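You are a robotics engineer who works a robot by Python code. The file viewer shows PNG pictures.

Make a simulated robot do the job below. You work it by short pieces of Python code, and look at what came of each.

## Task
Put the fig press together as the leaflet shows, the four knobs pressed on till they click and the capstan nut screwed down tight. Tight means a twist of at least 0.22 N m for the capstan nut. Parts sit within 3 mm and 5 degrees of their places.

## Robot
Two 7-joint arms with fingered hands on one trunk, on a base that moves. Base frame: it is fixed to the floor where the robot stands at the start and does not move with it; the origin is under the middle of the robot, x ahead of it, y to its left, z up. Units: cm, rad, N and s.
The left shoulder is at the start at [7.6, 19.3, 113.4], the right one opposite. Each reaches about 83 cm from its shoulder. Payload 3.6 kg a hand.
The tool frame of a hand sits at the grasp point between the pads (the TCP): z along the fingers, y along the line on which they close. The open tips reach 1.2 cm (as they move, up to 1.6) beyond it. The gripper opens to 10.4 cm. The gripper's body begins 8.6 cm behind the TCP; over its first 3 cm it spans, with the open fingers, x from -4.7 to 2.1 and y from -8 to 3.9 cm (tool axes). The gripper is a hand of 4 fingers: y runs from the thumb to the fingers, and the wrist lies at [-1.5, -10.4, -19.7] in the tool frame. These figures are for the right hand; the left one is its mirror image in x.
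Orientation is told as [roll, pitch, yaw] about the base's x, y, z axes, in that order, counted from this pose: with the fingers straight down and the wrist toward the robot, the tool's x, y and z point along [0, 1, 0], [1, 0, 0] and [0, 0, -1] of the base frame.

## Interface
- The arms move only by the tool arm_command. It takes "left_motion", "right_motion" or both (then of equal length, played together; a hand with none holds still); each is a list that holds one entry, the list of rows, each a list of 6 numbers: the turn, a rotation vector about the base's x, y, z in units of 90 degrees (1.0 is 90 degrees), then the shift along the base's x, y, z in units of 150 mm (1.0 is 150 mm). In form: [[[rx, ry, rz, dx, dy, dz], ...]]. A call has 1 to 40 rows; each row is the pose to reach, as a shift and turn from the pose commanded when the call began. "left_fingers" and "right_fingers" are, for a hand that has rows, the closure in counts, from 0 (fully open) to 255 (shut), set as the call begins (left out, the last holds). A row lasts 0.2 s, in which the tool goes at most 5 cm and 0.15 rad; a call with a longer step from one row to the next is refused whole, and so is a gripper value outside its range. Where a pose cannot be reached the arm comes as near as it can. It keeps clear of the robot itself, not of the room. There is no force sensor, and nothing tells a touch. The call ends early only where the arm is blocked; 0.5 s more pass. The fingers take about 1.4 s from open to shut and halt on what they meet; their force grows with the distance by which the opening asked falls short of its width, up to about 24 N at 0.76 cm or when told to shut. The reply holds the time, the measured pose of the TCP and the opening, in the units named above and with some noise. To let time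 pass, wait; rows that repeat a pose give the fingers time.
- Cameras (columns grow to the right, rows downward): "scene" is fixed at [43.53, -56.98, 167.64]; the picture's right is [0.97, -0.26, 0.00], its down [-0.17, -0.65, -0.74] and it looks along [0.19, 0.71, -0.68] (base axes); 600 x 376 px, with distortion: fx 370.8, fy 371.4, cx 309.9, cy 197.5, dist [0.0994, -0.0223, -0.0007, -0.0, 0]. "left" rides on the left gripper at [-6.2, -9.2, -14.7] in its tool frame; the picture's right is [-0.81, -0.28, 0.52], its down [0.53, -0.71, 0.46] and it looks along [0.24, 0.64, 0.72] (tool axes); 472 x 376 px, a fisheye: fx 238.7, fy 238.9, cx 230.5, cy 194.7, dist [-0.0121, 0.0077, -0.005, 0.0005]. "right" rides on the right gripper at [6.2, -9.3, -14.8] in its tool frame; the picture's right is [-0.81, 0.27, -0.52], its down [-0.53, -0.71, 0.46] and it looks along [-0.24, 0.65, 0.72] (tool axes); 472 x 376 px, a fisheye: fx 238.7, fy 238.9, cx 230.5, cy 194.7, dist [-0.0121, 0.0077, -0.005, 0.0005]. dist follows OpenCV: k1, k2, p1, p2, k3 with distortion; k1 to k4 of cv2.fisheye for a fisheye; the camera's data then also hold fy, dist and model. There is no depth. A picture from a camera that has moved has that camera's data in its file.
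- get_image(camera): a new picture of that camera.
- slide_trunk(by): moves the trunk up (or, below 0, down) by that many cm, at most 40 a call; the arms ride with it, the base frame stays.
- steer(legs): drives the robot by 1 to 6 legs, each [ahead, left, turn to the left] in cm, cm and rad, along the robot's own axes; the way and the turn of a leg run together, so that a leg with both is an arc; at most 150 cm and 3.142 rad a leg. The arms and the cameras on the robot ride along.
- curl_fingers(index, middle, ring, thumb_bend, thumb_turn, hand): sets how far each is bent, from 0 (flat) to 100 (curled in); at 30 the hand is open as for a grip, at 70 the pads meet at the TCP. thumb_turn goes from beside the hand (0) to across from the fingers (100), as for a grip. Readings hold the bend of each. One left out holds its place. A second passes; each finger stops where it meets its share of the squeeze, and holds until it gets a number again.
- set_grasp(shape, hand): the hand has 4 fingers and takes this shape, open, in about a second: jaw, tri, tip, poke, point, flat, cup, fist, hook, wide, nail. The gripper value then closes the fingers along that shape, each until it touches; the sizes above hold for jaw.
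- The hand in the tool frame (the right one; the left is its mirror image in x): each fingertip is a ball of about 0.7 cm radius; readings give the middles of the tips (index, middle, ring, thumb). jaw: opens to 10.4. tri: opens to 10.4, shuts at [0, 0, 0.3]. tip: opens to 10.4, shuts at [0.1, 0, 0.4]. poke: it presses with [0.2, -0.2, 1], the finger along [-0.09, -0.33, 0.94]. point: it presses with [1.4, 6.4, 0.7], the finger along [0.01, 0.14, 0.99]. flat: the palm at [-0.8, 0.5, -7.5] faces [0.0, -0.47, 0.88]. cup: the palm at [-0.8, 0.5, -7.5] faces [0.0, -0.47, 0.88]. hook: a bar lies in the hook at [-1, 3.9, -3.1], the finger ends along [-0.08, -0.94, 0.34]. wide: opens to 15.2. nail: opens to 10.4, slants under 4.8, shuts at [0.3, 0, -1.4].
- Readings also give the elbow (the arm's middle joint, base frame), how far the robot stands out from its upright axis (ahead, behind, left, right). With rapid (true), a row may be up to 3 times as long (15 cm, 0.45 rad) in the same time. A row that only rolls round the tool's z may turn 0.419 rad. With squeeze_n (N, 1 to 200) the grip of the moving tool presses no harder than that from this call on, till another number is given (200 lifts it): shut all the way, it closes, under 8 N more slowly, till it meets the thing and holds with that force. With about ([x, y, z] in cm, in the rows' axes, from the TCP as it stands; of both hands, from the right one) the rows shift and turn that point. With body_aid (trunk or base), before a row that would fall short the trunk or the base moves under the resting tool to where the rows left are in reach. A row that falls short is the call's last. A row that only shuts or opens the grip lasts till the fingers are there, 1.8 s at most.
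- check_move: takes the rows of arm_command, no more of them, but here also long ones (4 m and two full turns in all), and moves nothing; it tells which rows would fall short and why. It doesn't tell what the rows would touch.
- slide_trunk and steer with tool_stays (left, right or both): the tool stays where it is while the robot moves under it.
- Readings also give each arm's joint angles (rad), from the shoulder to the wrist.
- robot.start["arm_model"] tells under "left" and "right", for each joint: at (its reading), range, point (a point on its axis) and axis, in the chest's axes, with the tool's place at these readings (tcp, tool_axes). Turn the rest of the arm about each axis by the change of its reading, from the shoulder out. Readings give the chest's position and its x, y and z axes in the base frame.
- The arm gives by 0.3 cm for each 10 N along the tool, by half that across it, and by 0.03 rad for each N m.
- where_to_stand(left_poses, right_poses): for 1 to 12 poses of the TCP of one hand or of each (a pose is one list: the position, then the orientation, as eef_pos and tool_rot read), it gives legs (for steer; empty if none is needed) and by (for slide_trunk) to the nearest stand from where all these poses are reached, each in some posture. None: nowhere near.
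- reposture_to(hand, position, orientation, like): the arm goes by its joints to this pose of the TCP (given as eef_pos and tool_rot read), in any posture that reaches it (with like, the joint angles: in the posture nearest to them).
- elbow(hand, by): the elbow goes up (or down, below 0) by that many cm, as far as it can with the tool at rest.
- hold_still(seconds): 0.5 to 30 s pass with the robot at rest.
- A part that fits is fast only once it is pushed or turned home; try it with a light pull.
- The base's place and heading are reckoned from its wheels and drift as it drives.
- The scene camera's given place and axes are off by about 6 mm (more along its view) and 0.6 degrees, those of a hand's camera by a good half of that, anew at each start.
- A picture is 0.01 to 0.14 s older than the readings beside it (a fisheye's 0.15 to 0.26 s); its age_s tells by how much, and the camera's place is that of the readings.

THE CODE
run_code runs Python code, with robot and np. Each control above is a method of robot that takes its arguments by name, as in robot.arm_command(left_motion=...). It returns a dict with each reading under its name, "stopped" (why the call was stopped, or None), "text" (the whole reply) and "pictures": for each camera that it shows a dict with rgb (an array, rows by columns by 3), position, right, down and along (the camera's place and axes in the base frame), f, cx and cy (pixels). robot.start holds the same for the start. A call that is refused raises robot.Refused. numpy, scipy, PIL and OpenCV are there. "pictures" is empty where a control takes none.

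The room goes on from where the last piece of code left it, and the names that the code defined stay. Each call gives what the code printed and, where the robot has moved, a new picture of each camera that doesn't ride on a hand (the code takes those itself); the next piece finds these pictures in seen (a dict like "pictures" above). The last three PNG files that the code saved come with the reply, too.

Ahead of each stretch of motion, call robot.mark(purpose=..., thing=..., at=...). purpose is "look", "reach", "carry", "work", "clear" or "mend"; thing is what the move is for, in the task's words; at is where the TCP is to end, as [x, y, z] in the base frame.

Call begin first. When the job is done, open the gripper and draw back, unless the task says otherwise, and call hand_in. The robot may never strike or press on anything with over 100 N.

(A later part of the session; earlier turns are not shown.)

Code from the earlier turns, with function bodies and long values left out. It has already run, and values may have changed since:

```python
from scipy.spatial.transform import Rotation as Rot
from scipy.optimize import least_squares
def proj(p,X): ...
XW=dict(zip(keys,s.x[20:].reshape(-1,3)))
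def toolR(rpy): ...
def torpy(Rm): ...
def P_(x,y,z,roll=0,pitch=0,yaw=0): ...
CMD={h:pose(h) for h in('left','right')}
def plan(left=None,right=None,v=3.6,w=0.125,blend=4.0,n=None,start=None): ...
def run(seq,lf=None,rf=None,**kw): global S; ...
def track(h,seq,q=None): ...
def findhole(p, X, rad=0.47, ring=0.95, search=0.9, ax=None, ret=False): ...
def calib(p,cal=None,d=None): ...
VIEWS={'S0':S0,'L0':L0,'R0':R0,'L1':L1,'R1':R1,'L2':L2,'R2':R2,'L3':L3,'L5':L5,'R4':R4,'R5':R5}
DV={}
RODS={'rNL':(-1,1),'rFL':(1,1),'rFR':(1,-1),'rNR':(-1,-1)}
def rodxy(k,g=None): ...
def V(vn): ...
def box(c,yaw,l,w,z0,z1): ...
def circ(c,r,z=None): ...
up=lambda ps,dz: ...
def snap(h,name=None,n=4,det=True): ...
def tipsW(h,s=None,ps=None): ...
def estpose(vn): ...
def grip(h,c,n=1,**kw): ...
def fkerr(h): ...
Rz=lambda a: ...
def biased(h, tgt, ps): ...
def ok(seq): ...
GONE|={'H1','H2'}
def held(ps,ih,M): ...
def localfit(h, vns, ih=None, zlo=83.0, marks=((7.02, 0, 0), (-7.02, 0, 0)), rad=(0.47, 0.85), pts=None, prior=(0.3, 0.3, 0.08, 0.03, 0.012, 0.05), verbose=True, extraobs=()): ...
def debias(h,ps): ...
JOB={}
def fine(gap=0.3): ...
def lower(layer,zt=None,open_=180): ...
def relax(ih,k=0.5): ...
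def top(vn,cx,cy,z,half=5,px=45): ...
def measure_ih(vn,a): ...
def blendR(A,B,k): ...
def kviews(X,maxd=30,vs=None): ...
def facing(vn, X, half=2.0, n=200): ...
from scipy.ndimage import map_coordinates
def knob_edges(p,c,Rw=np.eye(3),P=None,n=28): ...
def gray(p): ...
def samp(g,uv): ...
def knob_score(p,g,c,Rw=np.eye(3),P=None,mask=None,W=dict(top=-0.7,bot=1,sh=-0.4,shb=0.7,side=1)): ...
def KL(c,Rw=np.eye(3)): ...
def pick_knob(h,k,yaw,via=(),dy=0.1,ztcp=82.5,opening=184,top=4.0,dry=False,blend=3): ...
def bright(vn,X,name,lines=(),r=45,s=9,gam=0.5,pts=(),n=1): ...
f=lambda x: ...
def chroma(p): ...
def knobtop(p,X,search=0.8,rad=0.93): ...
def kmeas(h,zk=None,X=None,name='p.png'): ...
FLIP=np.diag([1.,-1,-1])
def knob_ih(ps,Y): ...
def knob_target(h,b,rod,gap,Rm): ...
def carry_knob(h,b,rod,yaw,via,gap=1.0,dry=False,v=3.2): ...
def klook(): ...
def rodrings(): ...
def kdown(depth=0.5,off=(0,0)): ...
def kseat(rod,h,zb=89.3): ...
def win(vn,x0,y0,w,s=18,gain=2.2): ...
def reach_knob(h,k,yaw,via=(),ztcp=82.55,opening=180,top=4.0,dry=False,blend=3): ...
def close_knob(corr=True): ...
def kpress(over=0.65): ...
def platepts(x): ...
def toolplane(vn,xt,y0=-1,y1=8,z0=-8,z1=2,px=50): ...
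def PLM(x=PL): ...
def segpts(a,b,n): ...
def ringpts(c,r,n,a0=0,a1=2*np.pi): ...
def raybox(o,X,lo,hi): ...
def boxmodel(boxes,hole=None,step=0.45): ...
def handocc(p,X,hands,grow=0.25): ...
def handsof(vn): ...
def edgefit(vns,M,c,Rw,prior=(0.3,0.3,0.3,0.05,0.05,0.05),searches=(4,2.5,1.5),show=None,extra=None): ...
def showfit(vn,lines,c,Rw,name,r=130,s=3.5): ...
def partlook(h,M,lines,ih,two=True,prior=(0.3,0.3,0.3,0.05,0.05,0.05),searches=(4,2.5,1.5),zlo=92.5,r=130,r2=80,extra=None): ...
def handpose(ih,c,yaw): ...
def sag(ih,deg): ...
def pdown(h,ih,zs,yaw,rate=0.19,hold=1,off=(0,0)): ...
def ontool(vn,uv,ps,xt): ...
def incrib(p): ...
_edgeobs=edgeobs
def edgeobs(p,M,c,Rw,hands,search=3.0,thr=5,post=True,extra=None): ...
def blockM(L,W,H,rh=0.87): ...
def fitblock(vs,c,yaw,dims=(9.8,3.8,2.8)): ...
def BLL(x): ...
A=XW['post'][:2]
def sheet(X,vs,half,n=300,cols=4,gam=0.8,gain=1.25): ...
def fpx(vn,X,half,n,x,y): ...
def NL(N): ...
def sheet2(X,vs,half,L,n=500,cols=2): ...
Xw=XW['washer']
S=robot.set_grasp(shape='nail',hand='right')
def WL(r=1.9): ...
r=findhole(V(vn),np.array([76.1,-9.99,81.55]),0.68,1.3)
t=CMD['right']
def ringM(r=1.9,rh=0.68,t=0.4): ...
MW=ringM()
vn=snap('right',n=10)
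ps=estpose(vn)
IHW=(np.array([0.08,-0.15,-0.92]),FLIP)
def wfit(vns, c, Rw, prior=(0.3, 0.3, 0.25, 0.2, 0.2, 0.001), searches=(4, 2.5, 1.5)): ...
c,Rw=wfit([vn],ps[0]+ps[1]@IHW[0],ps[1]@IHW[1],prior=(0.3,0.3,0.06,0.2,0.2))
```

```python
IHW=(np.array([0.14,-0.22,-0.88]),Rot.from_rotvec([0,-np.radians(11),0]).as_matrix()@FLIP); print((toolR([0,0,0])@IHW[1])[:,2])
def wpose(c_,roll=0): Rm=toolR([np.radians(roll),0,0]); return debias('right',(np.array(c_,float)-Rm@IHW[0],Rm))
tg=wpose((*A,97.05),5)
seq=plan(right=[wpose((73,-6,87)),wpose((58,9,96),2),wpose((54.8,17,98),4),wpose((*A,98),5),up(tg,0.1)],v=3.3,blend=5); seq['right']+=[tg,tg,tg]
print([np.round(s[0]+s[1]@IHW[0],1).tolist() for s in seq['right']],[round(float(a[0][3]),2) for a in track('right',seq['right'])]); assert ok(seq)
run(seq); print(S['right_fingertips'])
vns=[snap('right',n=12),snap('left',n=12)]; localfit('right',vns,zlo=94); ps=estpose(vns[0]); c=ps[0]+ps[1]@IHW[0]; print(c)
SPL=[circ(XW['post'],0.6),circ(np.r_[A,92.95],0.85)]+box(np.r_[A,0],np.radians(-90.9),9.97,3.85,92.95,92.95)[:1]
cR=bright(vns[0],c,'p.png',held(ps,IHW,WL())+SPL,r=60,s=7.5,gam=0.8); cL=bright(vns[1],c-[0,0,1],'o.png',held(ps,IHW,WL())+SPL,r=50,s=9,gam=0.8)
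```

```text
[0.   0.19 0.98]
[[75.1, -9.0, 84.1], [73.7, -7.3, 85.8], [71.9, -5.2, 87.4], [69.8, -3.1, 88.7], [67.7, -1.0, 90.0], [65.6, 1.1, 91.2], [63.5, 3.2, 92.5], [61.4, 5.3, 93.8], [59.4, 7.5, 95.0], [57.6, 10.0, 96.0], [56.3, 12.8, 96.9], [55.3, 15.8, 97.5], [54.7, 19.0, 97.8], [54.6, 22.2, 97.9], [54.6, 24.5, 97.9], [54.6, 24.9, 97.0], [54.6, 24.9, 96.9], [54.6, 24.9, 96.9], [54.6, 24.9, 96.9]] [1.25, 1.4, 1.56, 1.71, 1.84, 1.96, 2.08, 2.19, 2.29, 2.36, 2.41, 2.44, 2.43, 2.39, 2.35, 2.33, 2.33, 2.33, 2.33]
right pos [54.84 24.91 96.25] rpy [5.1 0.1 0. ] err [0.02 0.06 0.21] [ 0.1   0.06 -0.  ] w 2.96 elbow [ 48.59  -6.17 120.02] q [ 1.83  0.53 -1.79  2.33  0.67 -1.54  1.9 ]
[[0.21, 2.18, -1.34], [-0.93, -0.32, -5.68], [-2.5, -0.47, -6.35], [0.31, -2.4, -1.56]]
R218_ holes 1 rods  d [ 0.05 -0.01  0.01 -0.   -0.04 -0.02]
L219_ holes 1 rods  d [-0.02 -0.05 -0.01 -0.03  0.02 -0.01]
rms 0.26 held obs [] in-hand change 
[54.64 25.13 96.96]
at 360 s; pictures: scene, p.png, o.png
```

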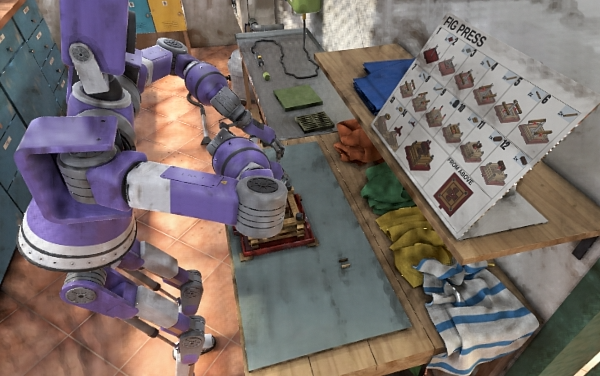

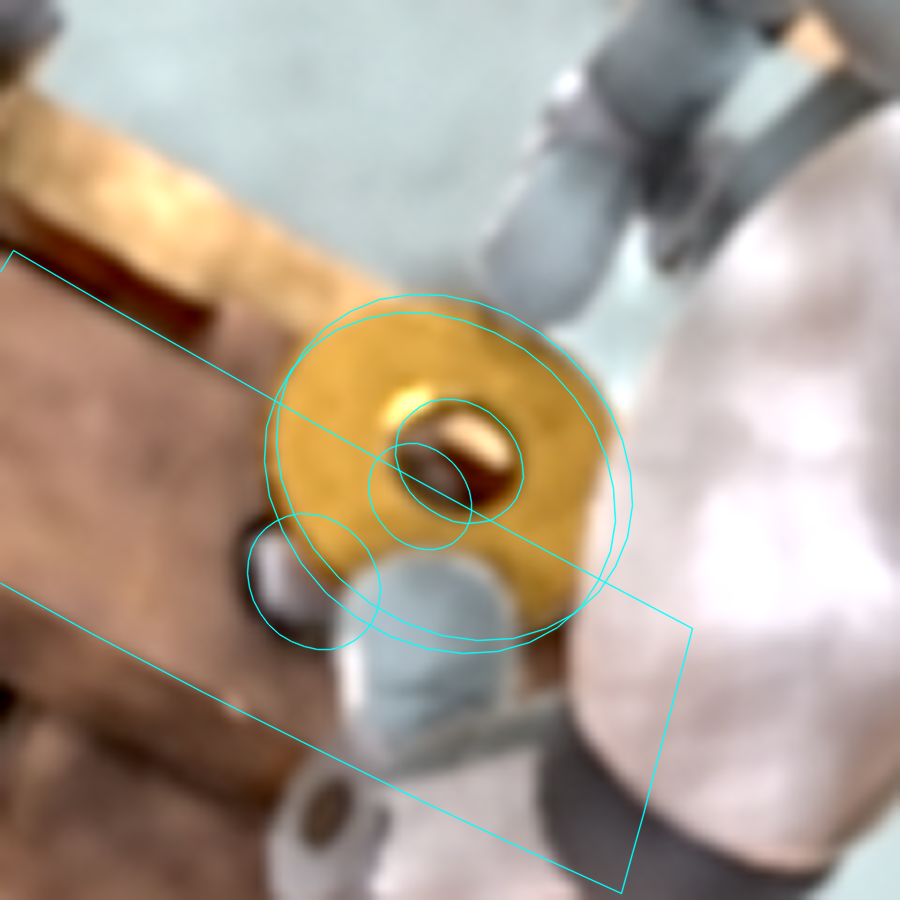

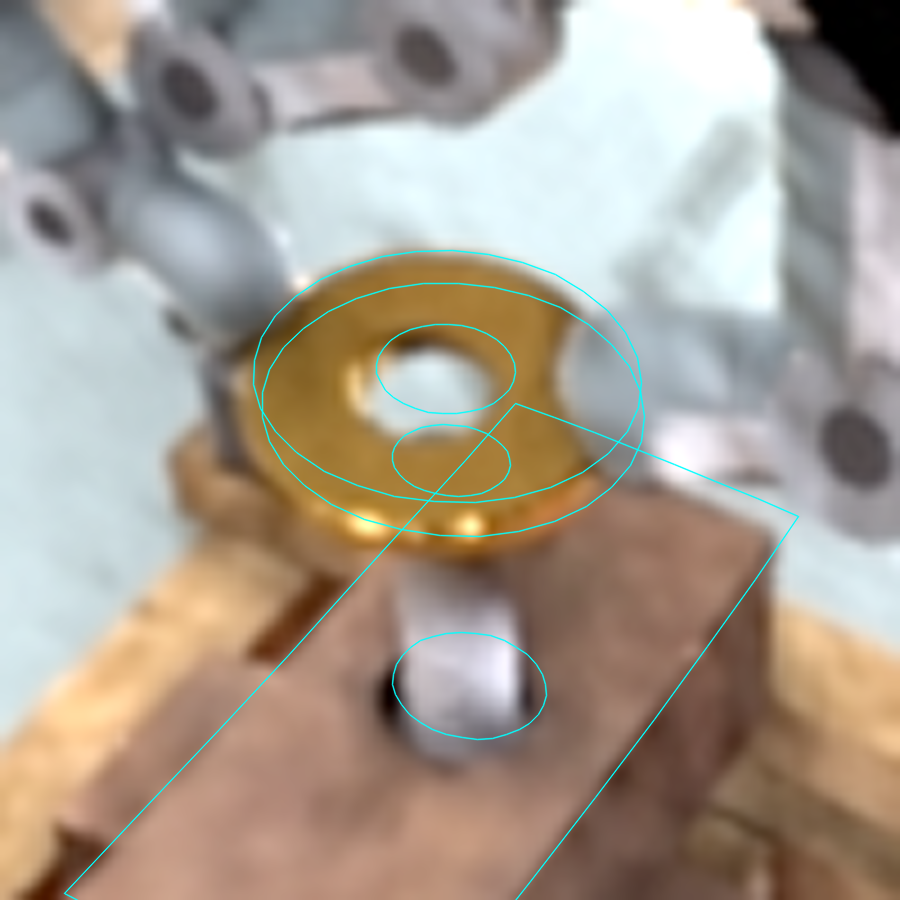

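```python
TB=[np.r_[A,92.93],np.radians(-90.9)]
def scenepts(p,top=True,lowblk=True):
    P=[];T=[];W=[]; C_=np.r_[A,0]
    def add(pt,w): P.append(pt[0]);T.append(pt[1]);W.append(np.full(len(pt[0]),w))
    if top:
        R_=Rz(TB[1]); cs=[TB[0]+R_@[a*4.985,b*1.925,0] for a,b in((1,1),(1,-1),(-1,-1),(-1,1))]
        for i in range(4): add(segpts(cs[i],cs[(i+1)%4],8 if i%2==0 else 18),0.7)
    for y in(-8.1,-5.9,5.9,8.1): add(segpts(C_+[-5.5,y,89.33],C_+[5.5,y,89.33],14),0.5)
    for x in(-8.1,-5.9,5.9,8.1): add(segpts(C_+[x,-5.5,88.13],C_+[x,5.5,88.13],14),0.5)
    def cyl(c,r,z0,z1,n,w):
        d=(p['position']-c)[:2]; D=np.linalg.norm(d); a=np.arctan2(d[1],d[0]); b=np.arccos(min(1,r/max(D,1e-3)))
        for s in(-1,1): e=c[:2]+r*np.array([np.cos(a+s*b),np.sin(a+s*b)]); add(segpts(np.r_[e,z0],np.r_[e,z1],n),w)
    for k in RODS: cyl(rodxy(k),0.95,89.6,90.7,4,1.0)
    cyl(C_,0.61,SPZ[0],SPZ[1],8,1.3)
    return np.vstack(P),np.vstack(T),np.concatenate(W)
SPZ=[93.4,95.7]
def camfix(vn,occ=(),searches=(3,2,1.5),show=None):
    lite={k:w for k,w in VIEWS[vn].items() if k not in('rgb','f32')}; d=DV.get(vn,np.zeros(6)).copy(); H=handsof(vn)+[((np.zeros(3),np.eye(3)),np.array(o)) for o in occ]
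    for s_ in searches:
        DV[vn]=d; p=V(vn); P,T,W=scenepts(p); R_=Rz(TB[1])
        def ex(X): 
            m=~raybox(R_.T@(p['position']-TB[0]),(X-TB[0])@R_,np.array([-4.9,-1.85,-2.8]),np.array([4.9,1.85,-0.07]))
            return m&~raybox(p['position']-np.r_[A,0],X-np.r_[A,0],np.array([-5,-1.93,87.4]),np.array([5,1.93,90.2]))
        ob=_edgeobs(p,dict(P=P,T=T),np.zeros(3),np.eye(3),H,s_,5,False,ex); a=[np.array([o[k] for o in ob]) for k in range(4)]
        def f(x):
            r=((proj(calib(lite,d=x),P[a[0]])-a[1])*a[2]).sum(1)*a[3]*W[a[0]]/0.7; return np.r_[x/[.12,.12,.12,.003,.003,.003],np.sign(r)*np.sqrt(np.log1p(r*r))]
        o=least_squares(f,d,x_scale=[.1,.1,.1,.003,.003,.003]); d=o.x
    DV[vn]=d; JOB.setdefault('cobs',{})[vn]=ob; print(vn,'camfix n',len(ob),'med',np.median(np.abs(o.fun[6:])).round(2),d*[1,1,1,57.3,57.3,57.3])
wocc=[[(*(c+[x,y,-0.2]),0.9) for x,y in((0,0),(1.2,0),(-1.2,0),(0,1.2),(0,-1.2),(.9,.9),(-.9,.9),(.9,-.9),(-.9,-.9))]]
for v in vns: camfix(v,wocc)
_handsof=handsof
def handsof(vn):
    Sv=VIEWS[vn]['S']; out=_handsof(vn)
    for i,h in enumerate(('left','right')):
        if Sv[h+'_shape']=='nail':
            tp=np.array(Sv[h+'_fingertips']); sp=np.array([(*tp[0],0.8),(*(tp[0]+[0,0.9,-0.9]),0.85),(*(tp[0]+[0,1.5,-2.4]),0.9),(*tp[3],0.85),(*(tp[3]+[0,-1.0,0]),0.9),(*(tp[3]+[0,-2.1,-0.1]),1.0),(0,-4,-3,1.1),(0,-3.3,-4.6,1.5),(0.2,-2.6,-6.2,1.9),(0.3,-2,-7.5,2.1),(-0.9,1.2,-3.6,0.9),(-0.9,-1,-4.4,0.9)])
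            out[i]=(out[i][0],np.vstack([out[i][1][:17],sp]))
    return out
ps=estpose(vns[0]); c,Rw=wfit(vns,ps[0]+ps[1]@IHW[0],Rot.from_euler('x',-4,degrees=True).as_matrix()@ps[1]@IHW[1]); print(c,c[:2]-A,Rw[:,2],ps[1].T@(c-ps[0]))
X_=lambda L:[(l-c)@Rw for l in L]
showfit(vns[0],WL()+X_(SPL),c,Rw,'p.png',r=50,s=9); showfit(vns[1],WL()+X_(SPL),c,Rw,'o.png',r=50,s=9)
```

```text
R218_ camfix n 122 med 0.24 [ 0.09 -0.09 -0.02 -0.   -0.13  0.09]
L219_ camfix n 140 med 0.39 [-0.09 -0.16  0.07 -0.08 -0.1   0.01]
wfit {'R218_': 25, 'L219_': 50} [ 0.14 -0.05 -0.26] [-3.96  3.43]
[54.85 25.01 96.68] [ 0.1  -0.03] [-0.07  0.23  0.97] [ 0.06 -0.08 -0.63]
at 360 s; pictures: p.png, o.png
```

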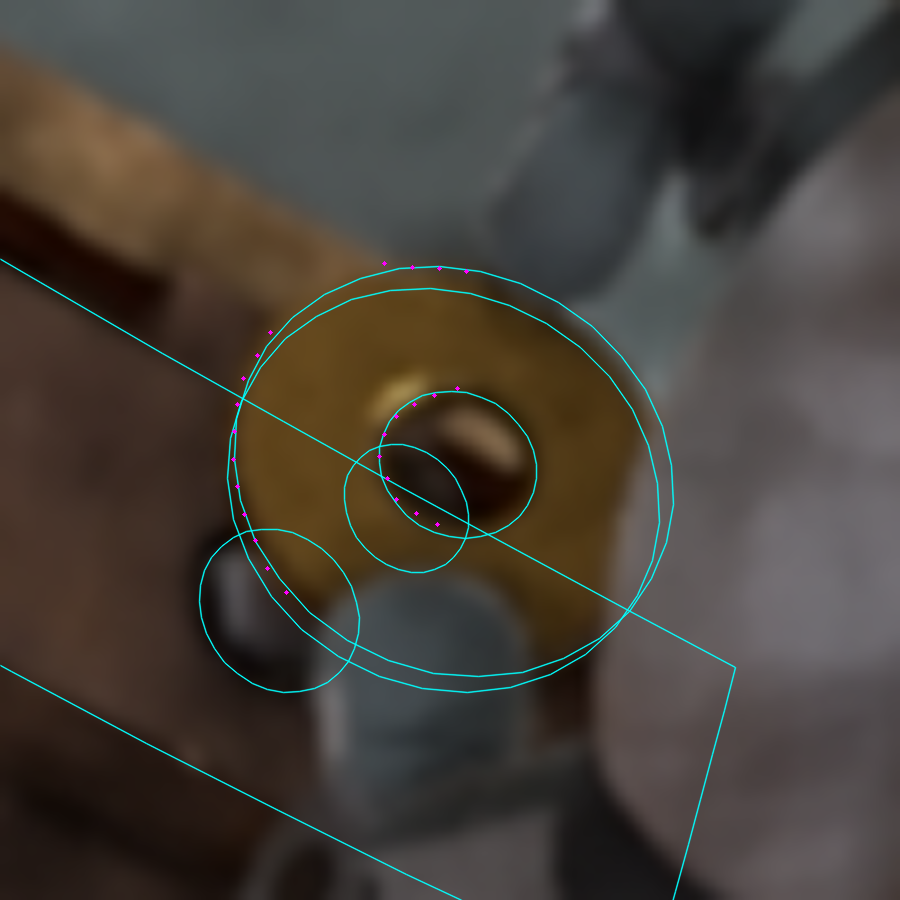

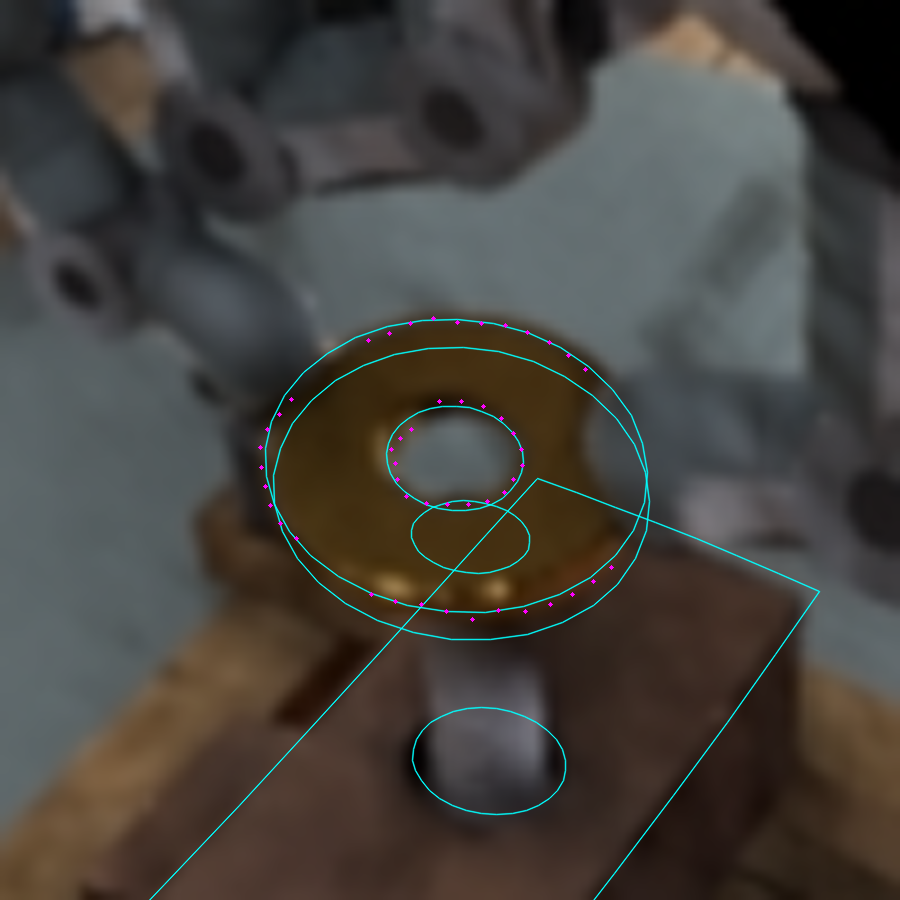

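```python
def wlevel(c,Rw,ps,z,k=1.0):
    n=Rw[:,2]; ax=np.cross(n,[0,0,1.]); Q=Rot.from_rotvec(k*ax/np.linalg.norm(ax)*np.arcsin(np.linalg.norm(ax))).as_matrix()
    return biased('right',(np.r_[A,z]-Q@(c-ps[0]),Q@ps[1]),ps)
def wlook(ih):
    vns=[snap('right',n=12),snap('left',n=12)]; ps=estpose(vns[0]) if DV.setdefault(vns[0],np.zeros(6)) is not None else None; c=ps[0]+ps[1]@ih[0]
    occ=[[(*(c+[x,y,-0.2]),0.9) for x,y in((0,0),(1.2,0),(-1.2,0),(0,1.2),(0,-1.2),(.9,.9),(-.9,.9),(.9,-.9),(-.9,-.9))]]
    for v in vns: camfix(v,occ)
    ps=estpose(vns[0]); c,Rw=wfit(vns,ps[0]+ps[1]@ih[0],ps[1]@ih[1],prior=(0.2,0.2,0.12,0.15,0.15)); print(c,c[:2]-A,Rw[:,2],ps[1].T@(c-ps[0]))
    X_=lambda L:[(l-c)@Rw for l in L]
    showfit(vns[0],WL()+X_(SPL),c,Rw,'p.png',r=50,s=9); showfit(vns[1],WL()+X_(SPL),c,Rw,'o.png',r=50,s=9); JOB.update(vns=vns,ps=ps,c=c,Rw=Rw)
    return (ps[1].T@(c-ps[0]),ps[1].T@Rw)
IHW=(ps[1].T@(c-ps[0]),ps[1].T@Rw)
tg=wlevel(c,Rw,ps,96.5,0.9); t=CMD['right']; print(tg[0]-t[0],np.degrees(torpy(tg[1])))
seq={'right':[(t[0]+(tg[0]-t[0])*k,blendR(t[1],tg[1],k)) for k in(0.33,0.67,1,1,1)]}; assert ok(seq); run(seq); print(S['right_fingertips'])
IHW=wlook(IHW)
```

```text
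[-0.14  0.16 -0.17] [16.94  3.75  0.39]
right pos [54.63 25.08 95.96] rpy [16.8  3.7  0.5] err [-0.05  0.07  0.09] [-0.1  -0.02  0.07] w 2.96 elbow [ 45.79 -11.02 118.99] q [ 1.76  0.69 -1.74  2.35  0.64 -1.31  1.9 ]
[[0.21, 2.18, -1.34], [-0.93, -0.32, -5.68], [-2.5, -0.47, -6.35], [0.31, -2.4, -1.56]]
R220_ camfix n 104 med 0.31 [ 0.09 -0.07 -0.06 -0.02 -0.13  0.06]
L221_ camfix n 142 med 0.28 [-0.08 -0.24  0.   -0.09 -0.13  0.  ]
wfit {'R220_': 26, 'L221_': 49} [ 0.01  0.07 -0.04] [0.46 2.13]
[54.69 25.02 96.57] [-0.06 -0.02] [0.   0.06 1.  ] [ 0.12 -0.07 -0.57]
at 361 s; pictures: scene, p.png, o.png
```

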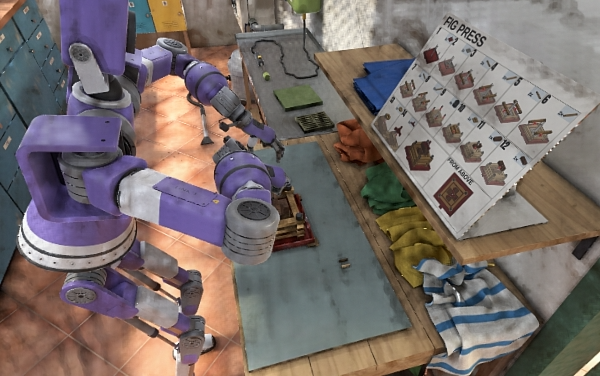

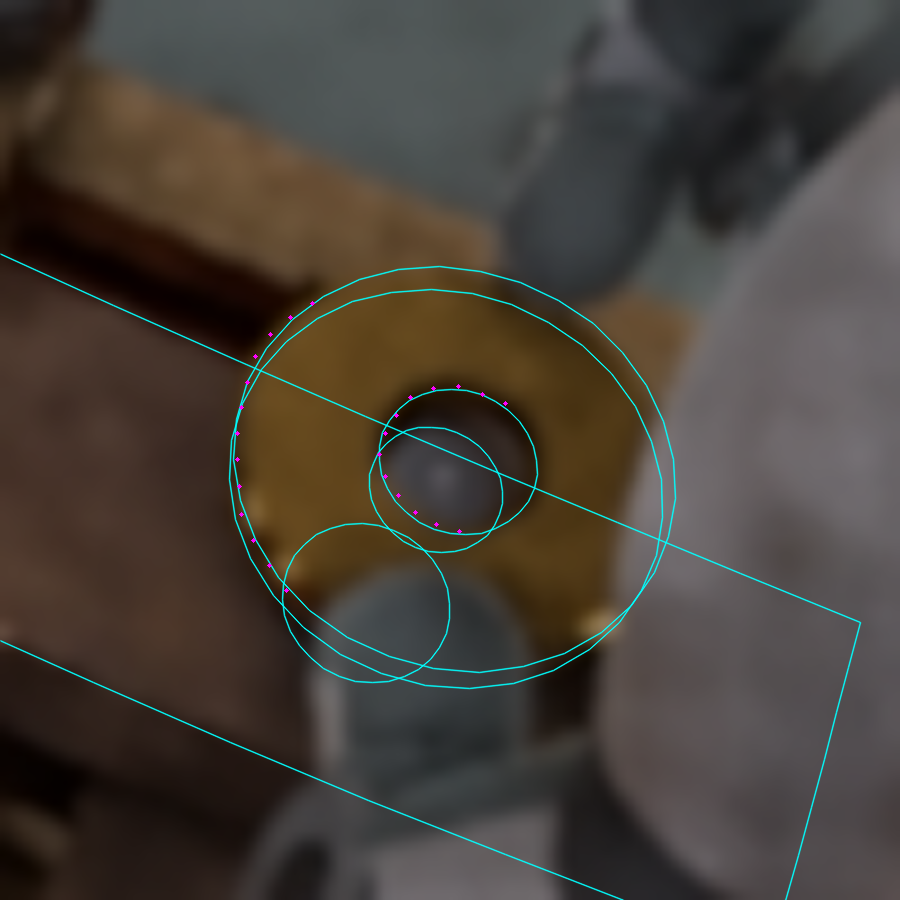

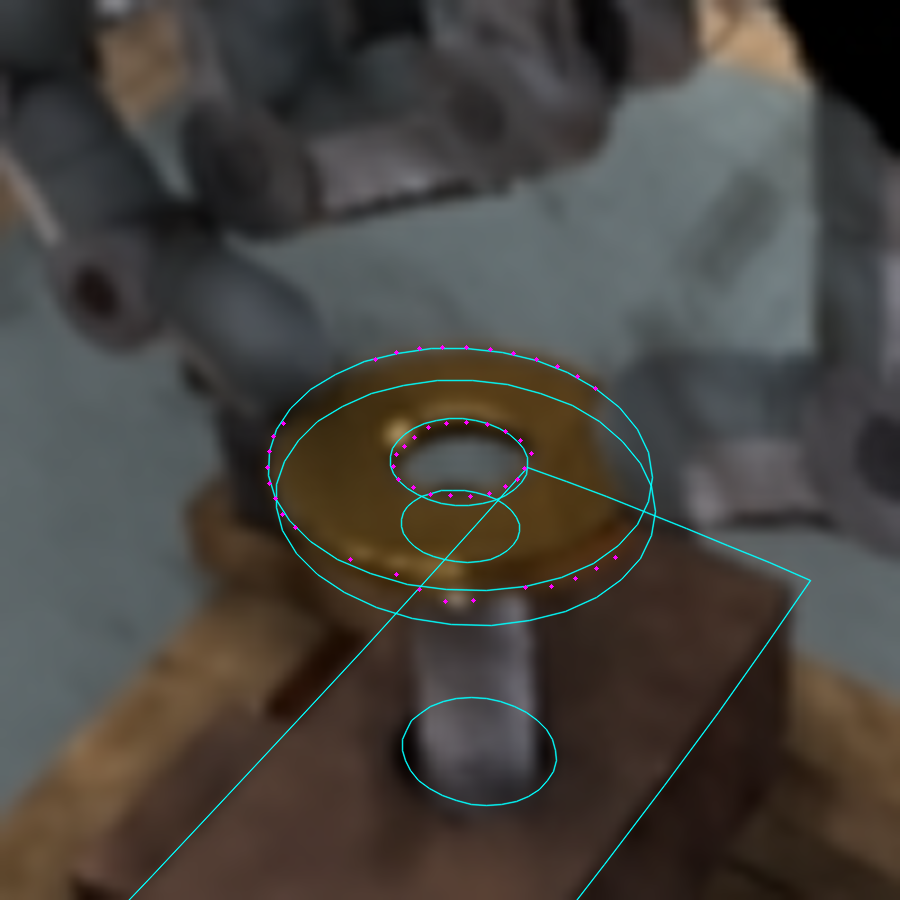

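```python
t=CMD['right']; t=(t[0]+[0.05,0.02,0],t[1])
run({'right':[up(t,-d) for d in(0.1,0.25,0.45,0.7,1.0,1.0,1.0)]}); print(S['right_fingertips'],fkerr('right'))
SPZ=[93.4,94.9]; IHW2=wlook(IHW)
```

```text
right pos [54.82 25.07 94.96] rpy [16.7  3.7  0.4] err [0.09 0.04 0.09] [-0.21 -0.02  0.02] w 2.94 elbow [ 46.15 -10.59 118.55] q [ 1.76  0.69 -1.77  2.34  0.61 -1.29  1.92]
[[0.21, 2.18, -1.34], [-0.93, -0.32, -5.68], [-2.5, -0.47, -6.35], [0.2, -2.35, -1.42]] [-0.04 -0.07 -0.02]
R222_ camfix n 105 med 0.4 [ 0.09 -0.06 -0.1   0.02 -0.12  0.16]
L223_ camfix n 124 med 0.29 [-0.08 -0.17  0.02 -0.05 -0.1  -0.03]
wfit {'R222_': 29, 'L223_': 41} [-0.04 -0.02  0.14] [-3.   -0.27]
[54.71 25.04 95.57] [-0.04  0.  ] [-0.05  0.06  1.  ] [ 0.14 -0.12 -0.71]
at 362 s; pictures: scene, p.png, o.png
```

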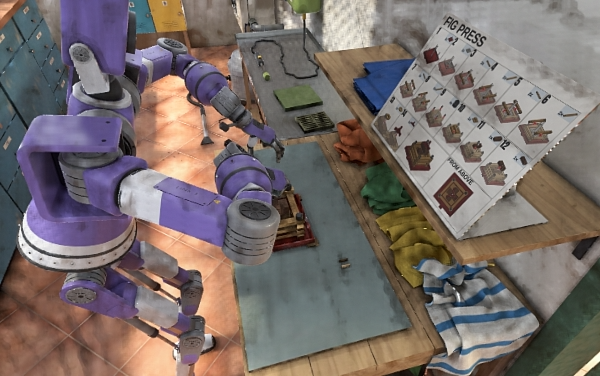

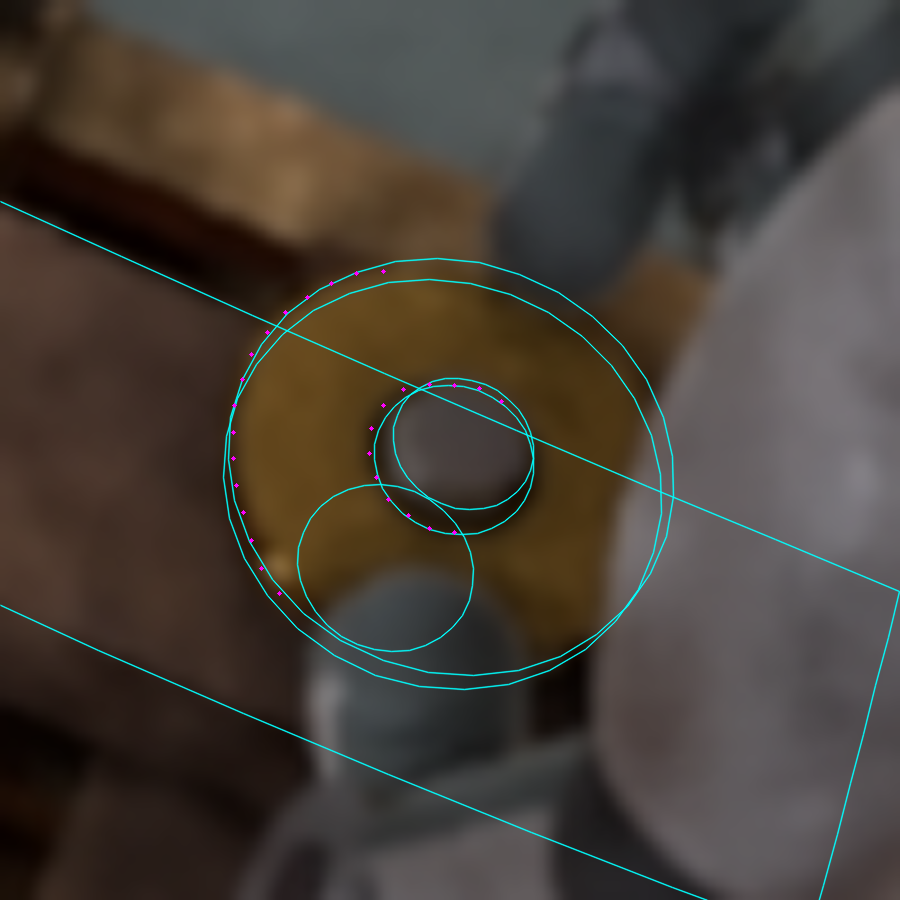

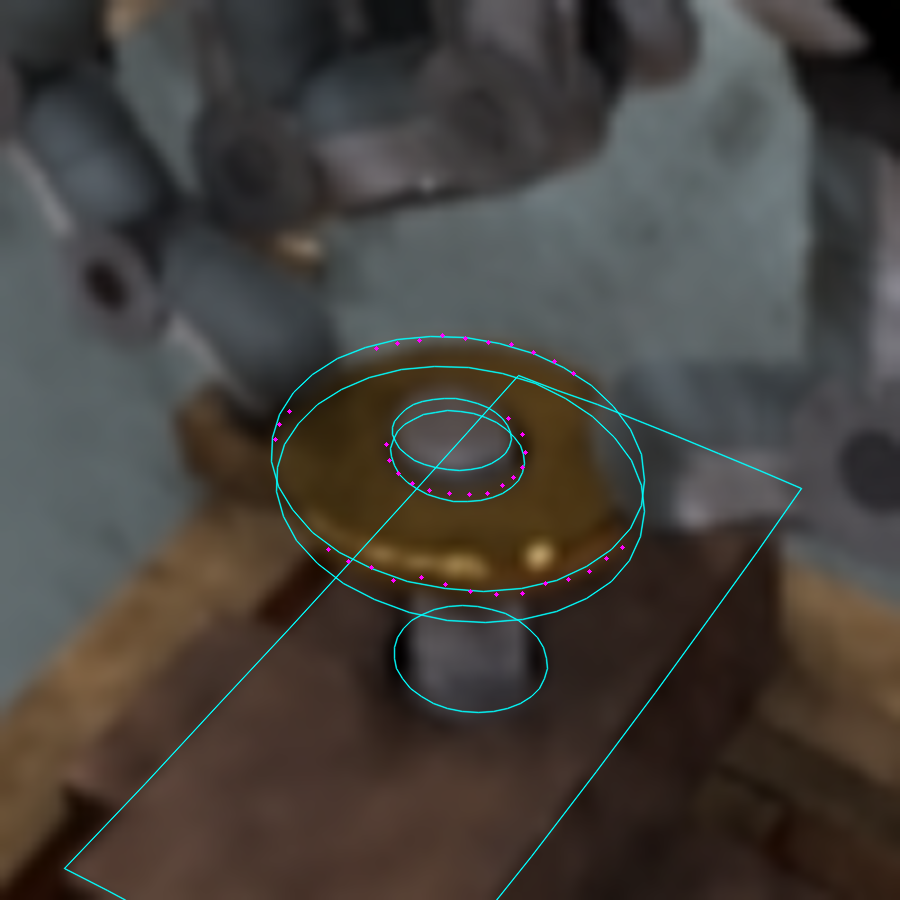

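```python
t=CMD['right']; run({'right':[up(t,-d) for d in(0.4,1.0,1.6,2.0,2.15)]}); t=CMD['right']; print(S['right_fingertips'],fkerr('right'))
robot.mark(purpose="clear",thing="washer",at=[62,6,96])
run({'right':[t,t]},rf=125); print(S['right_fingertips']); GONE.add('washer')
RH2=P_(63,7,96,0,0,1.15)
seq=plan(right=[(t[0]+[0,-0.6,4.2],t[1]),P_(57.5,17,98,0.12,0,0.4),RH2],blend=3); seq['right']+=[RH2,RH2]; assert ok(seq); run(seq)
vns=[snap('left',n=12),snap('right',n=12)]; SPZ=[93.6,95.7]
occ=[[(*(np.r_[A,93.1]+[x,y,0]),0.7) for x,y in((1.3,0),(-1.3,0),(0,1.3),(0,-1.3),(.9,.9),(-.9,.9),(.9,-.9),(-.9,-.9))]]
for v in vns: camfix(v,occ)
c,Rw=wfit(vns,np.r_[A,93.35],np.eye(3)); print(c,Rw[:,2]); showfit(vns[0],WL(),c,Rw,'p.png',r=70,s=6.4); showfit(vns[1],WL(),c,Rw,'o.png',r=60,s=7.5)
```

```text
right pos [54.69 25.08 92.89] rpy [16.8  3.7  0.5] err [-0.04  0.05  0.17] [-0.1  -0.02  0.07] w 2.94 elbow [ 45.78 -10.51 117.17] q [ 1.71  0.68 -1.8   2.31  0.55 -1.27  1.92]
[[0.21, 2.18, -1.34], [-0.93, -0.32, -5.68], [-2.5, -0.47, -6.35], [0.2, -2.35, -1.42]] [ 0.01 -0.03  0.05]
right pos [54.69 25.08 92.89] rpy [16.7  3.7  0.4] err [-0.04  0.05  0.17] [-0.21 -0.02  0.02] w 5.26 elbow [ 45.78 -10.51 117.17] q [ 1.71  0.68 -1.8   2.31  0.55 -1.27  1.92]
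[[-0.05, 3.38, -1.19], [-0.87, -0.43, -4.84], [-2.44, -0.71, -5.64], [-0.05, -3.37, -1.2]]
right pos [62.96  7.16 95.83] rpy [ 0.1 -0.1 65.7] err [-0.04  0.16 -0.17] [ 0.13  0.01 -0.17] w 5.26 elbow [ 37.45 -19.44 123.73] q [ 1.99  1.09 -1.89  1.82  1.9  -0.72 -0.62]
L224_ camfix n 160 med 0.31 [-0.11 -0.13  0.11 -0.1  -0.06  0.04]
R225_ camfix n 174 med 0.24 [-0.12 -0.07  0.07  0.02 -0.13  0.04]
wfit {'L224_': 56, 'R225_': 54} [-0.06 -0.06 -0.11] [-0.34 -1.27]
[54.69 24.98 93.24] [-0.02  0.01  1.  ]
at 368 s; pictures: scene, p.png, o.png
```

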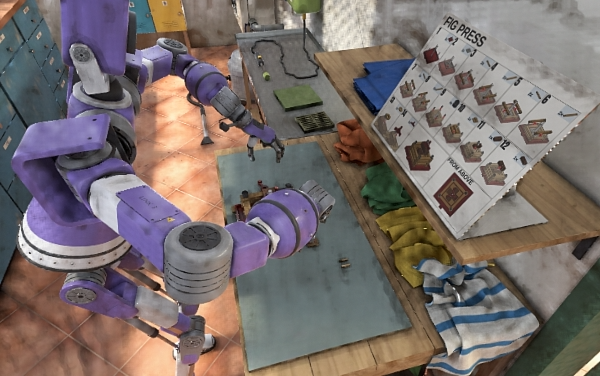

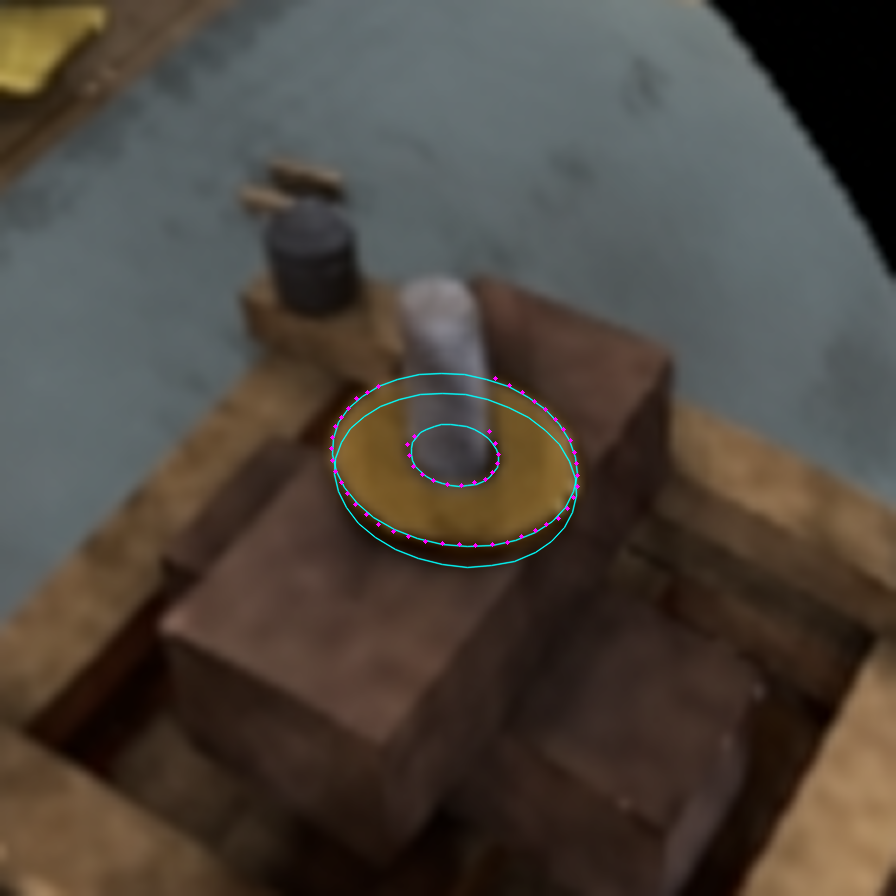

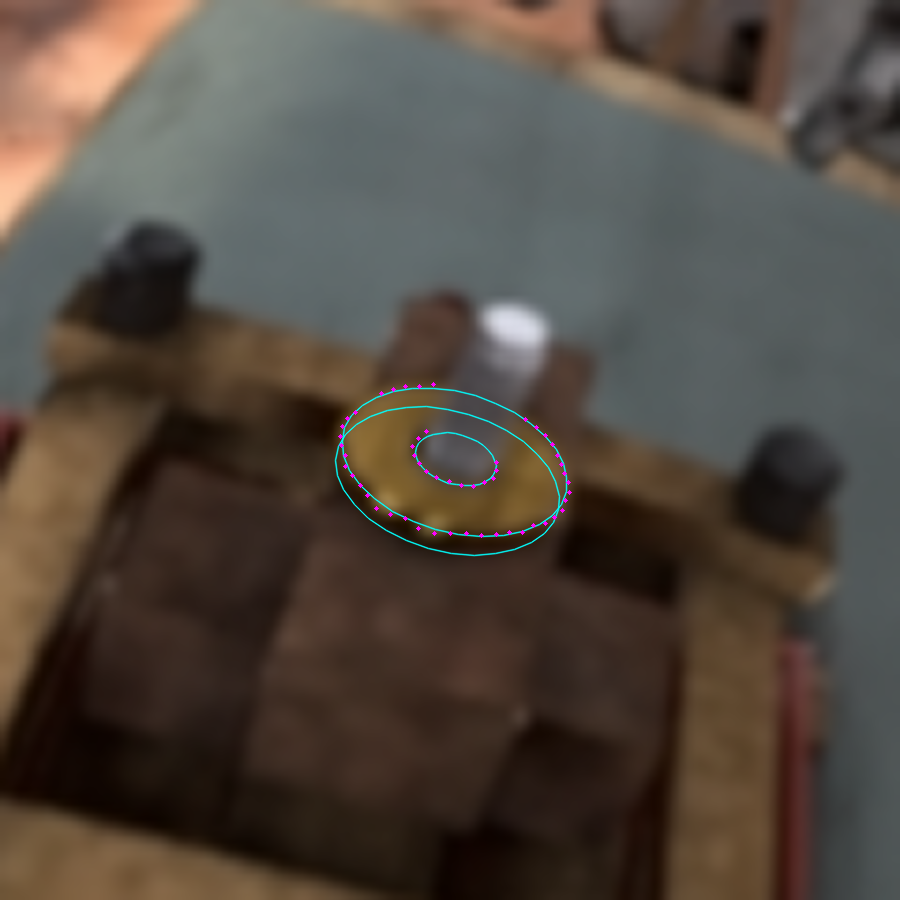

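```python
vl=snap('left',n=8); vr=snap('right',n=8)
sc=robot.get_image(camera='scene')['pictures']['scene']
from PIL import Image
Image.fromarray(VIEWS[vl]['rgb']).resize((944,752),Image.LANCZOS).save('l.png')
Image.fromarray(VIEWS[vr]['rgb']).resize((944,752),Image.LANCZOS).save('r.png')
Image.fromarray(sc['rgb']).resize((1200,752),Image.LANCZOS).save('s.png')
print(vl,vr)
```

```text
L226_ R227_
at 368 s; pictures: l.png, r.png, s.png
```

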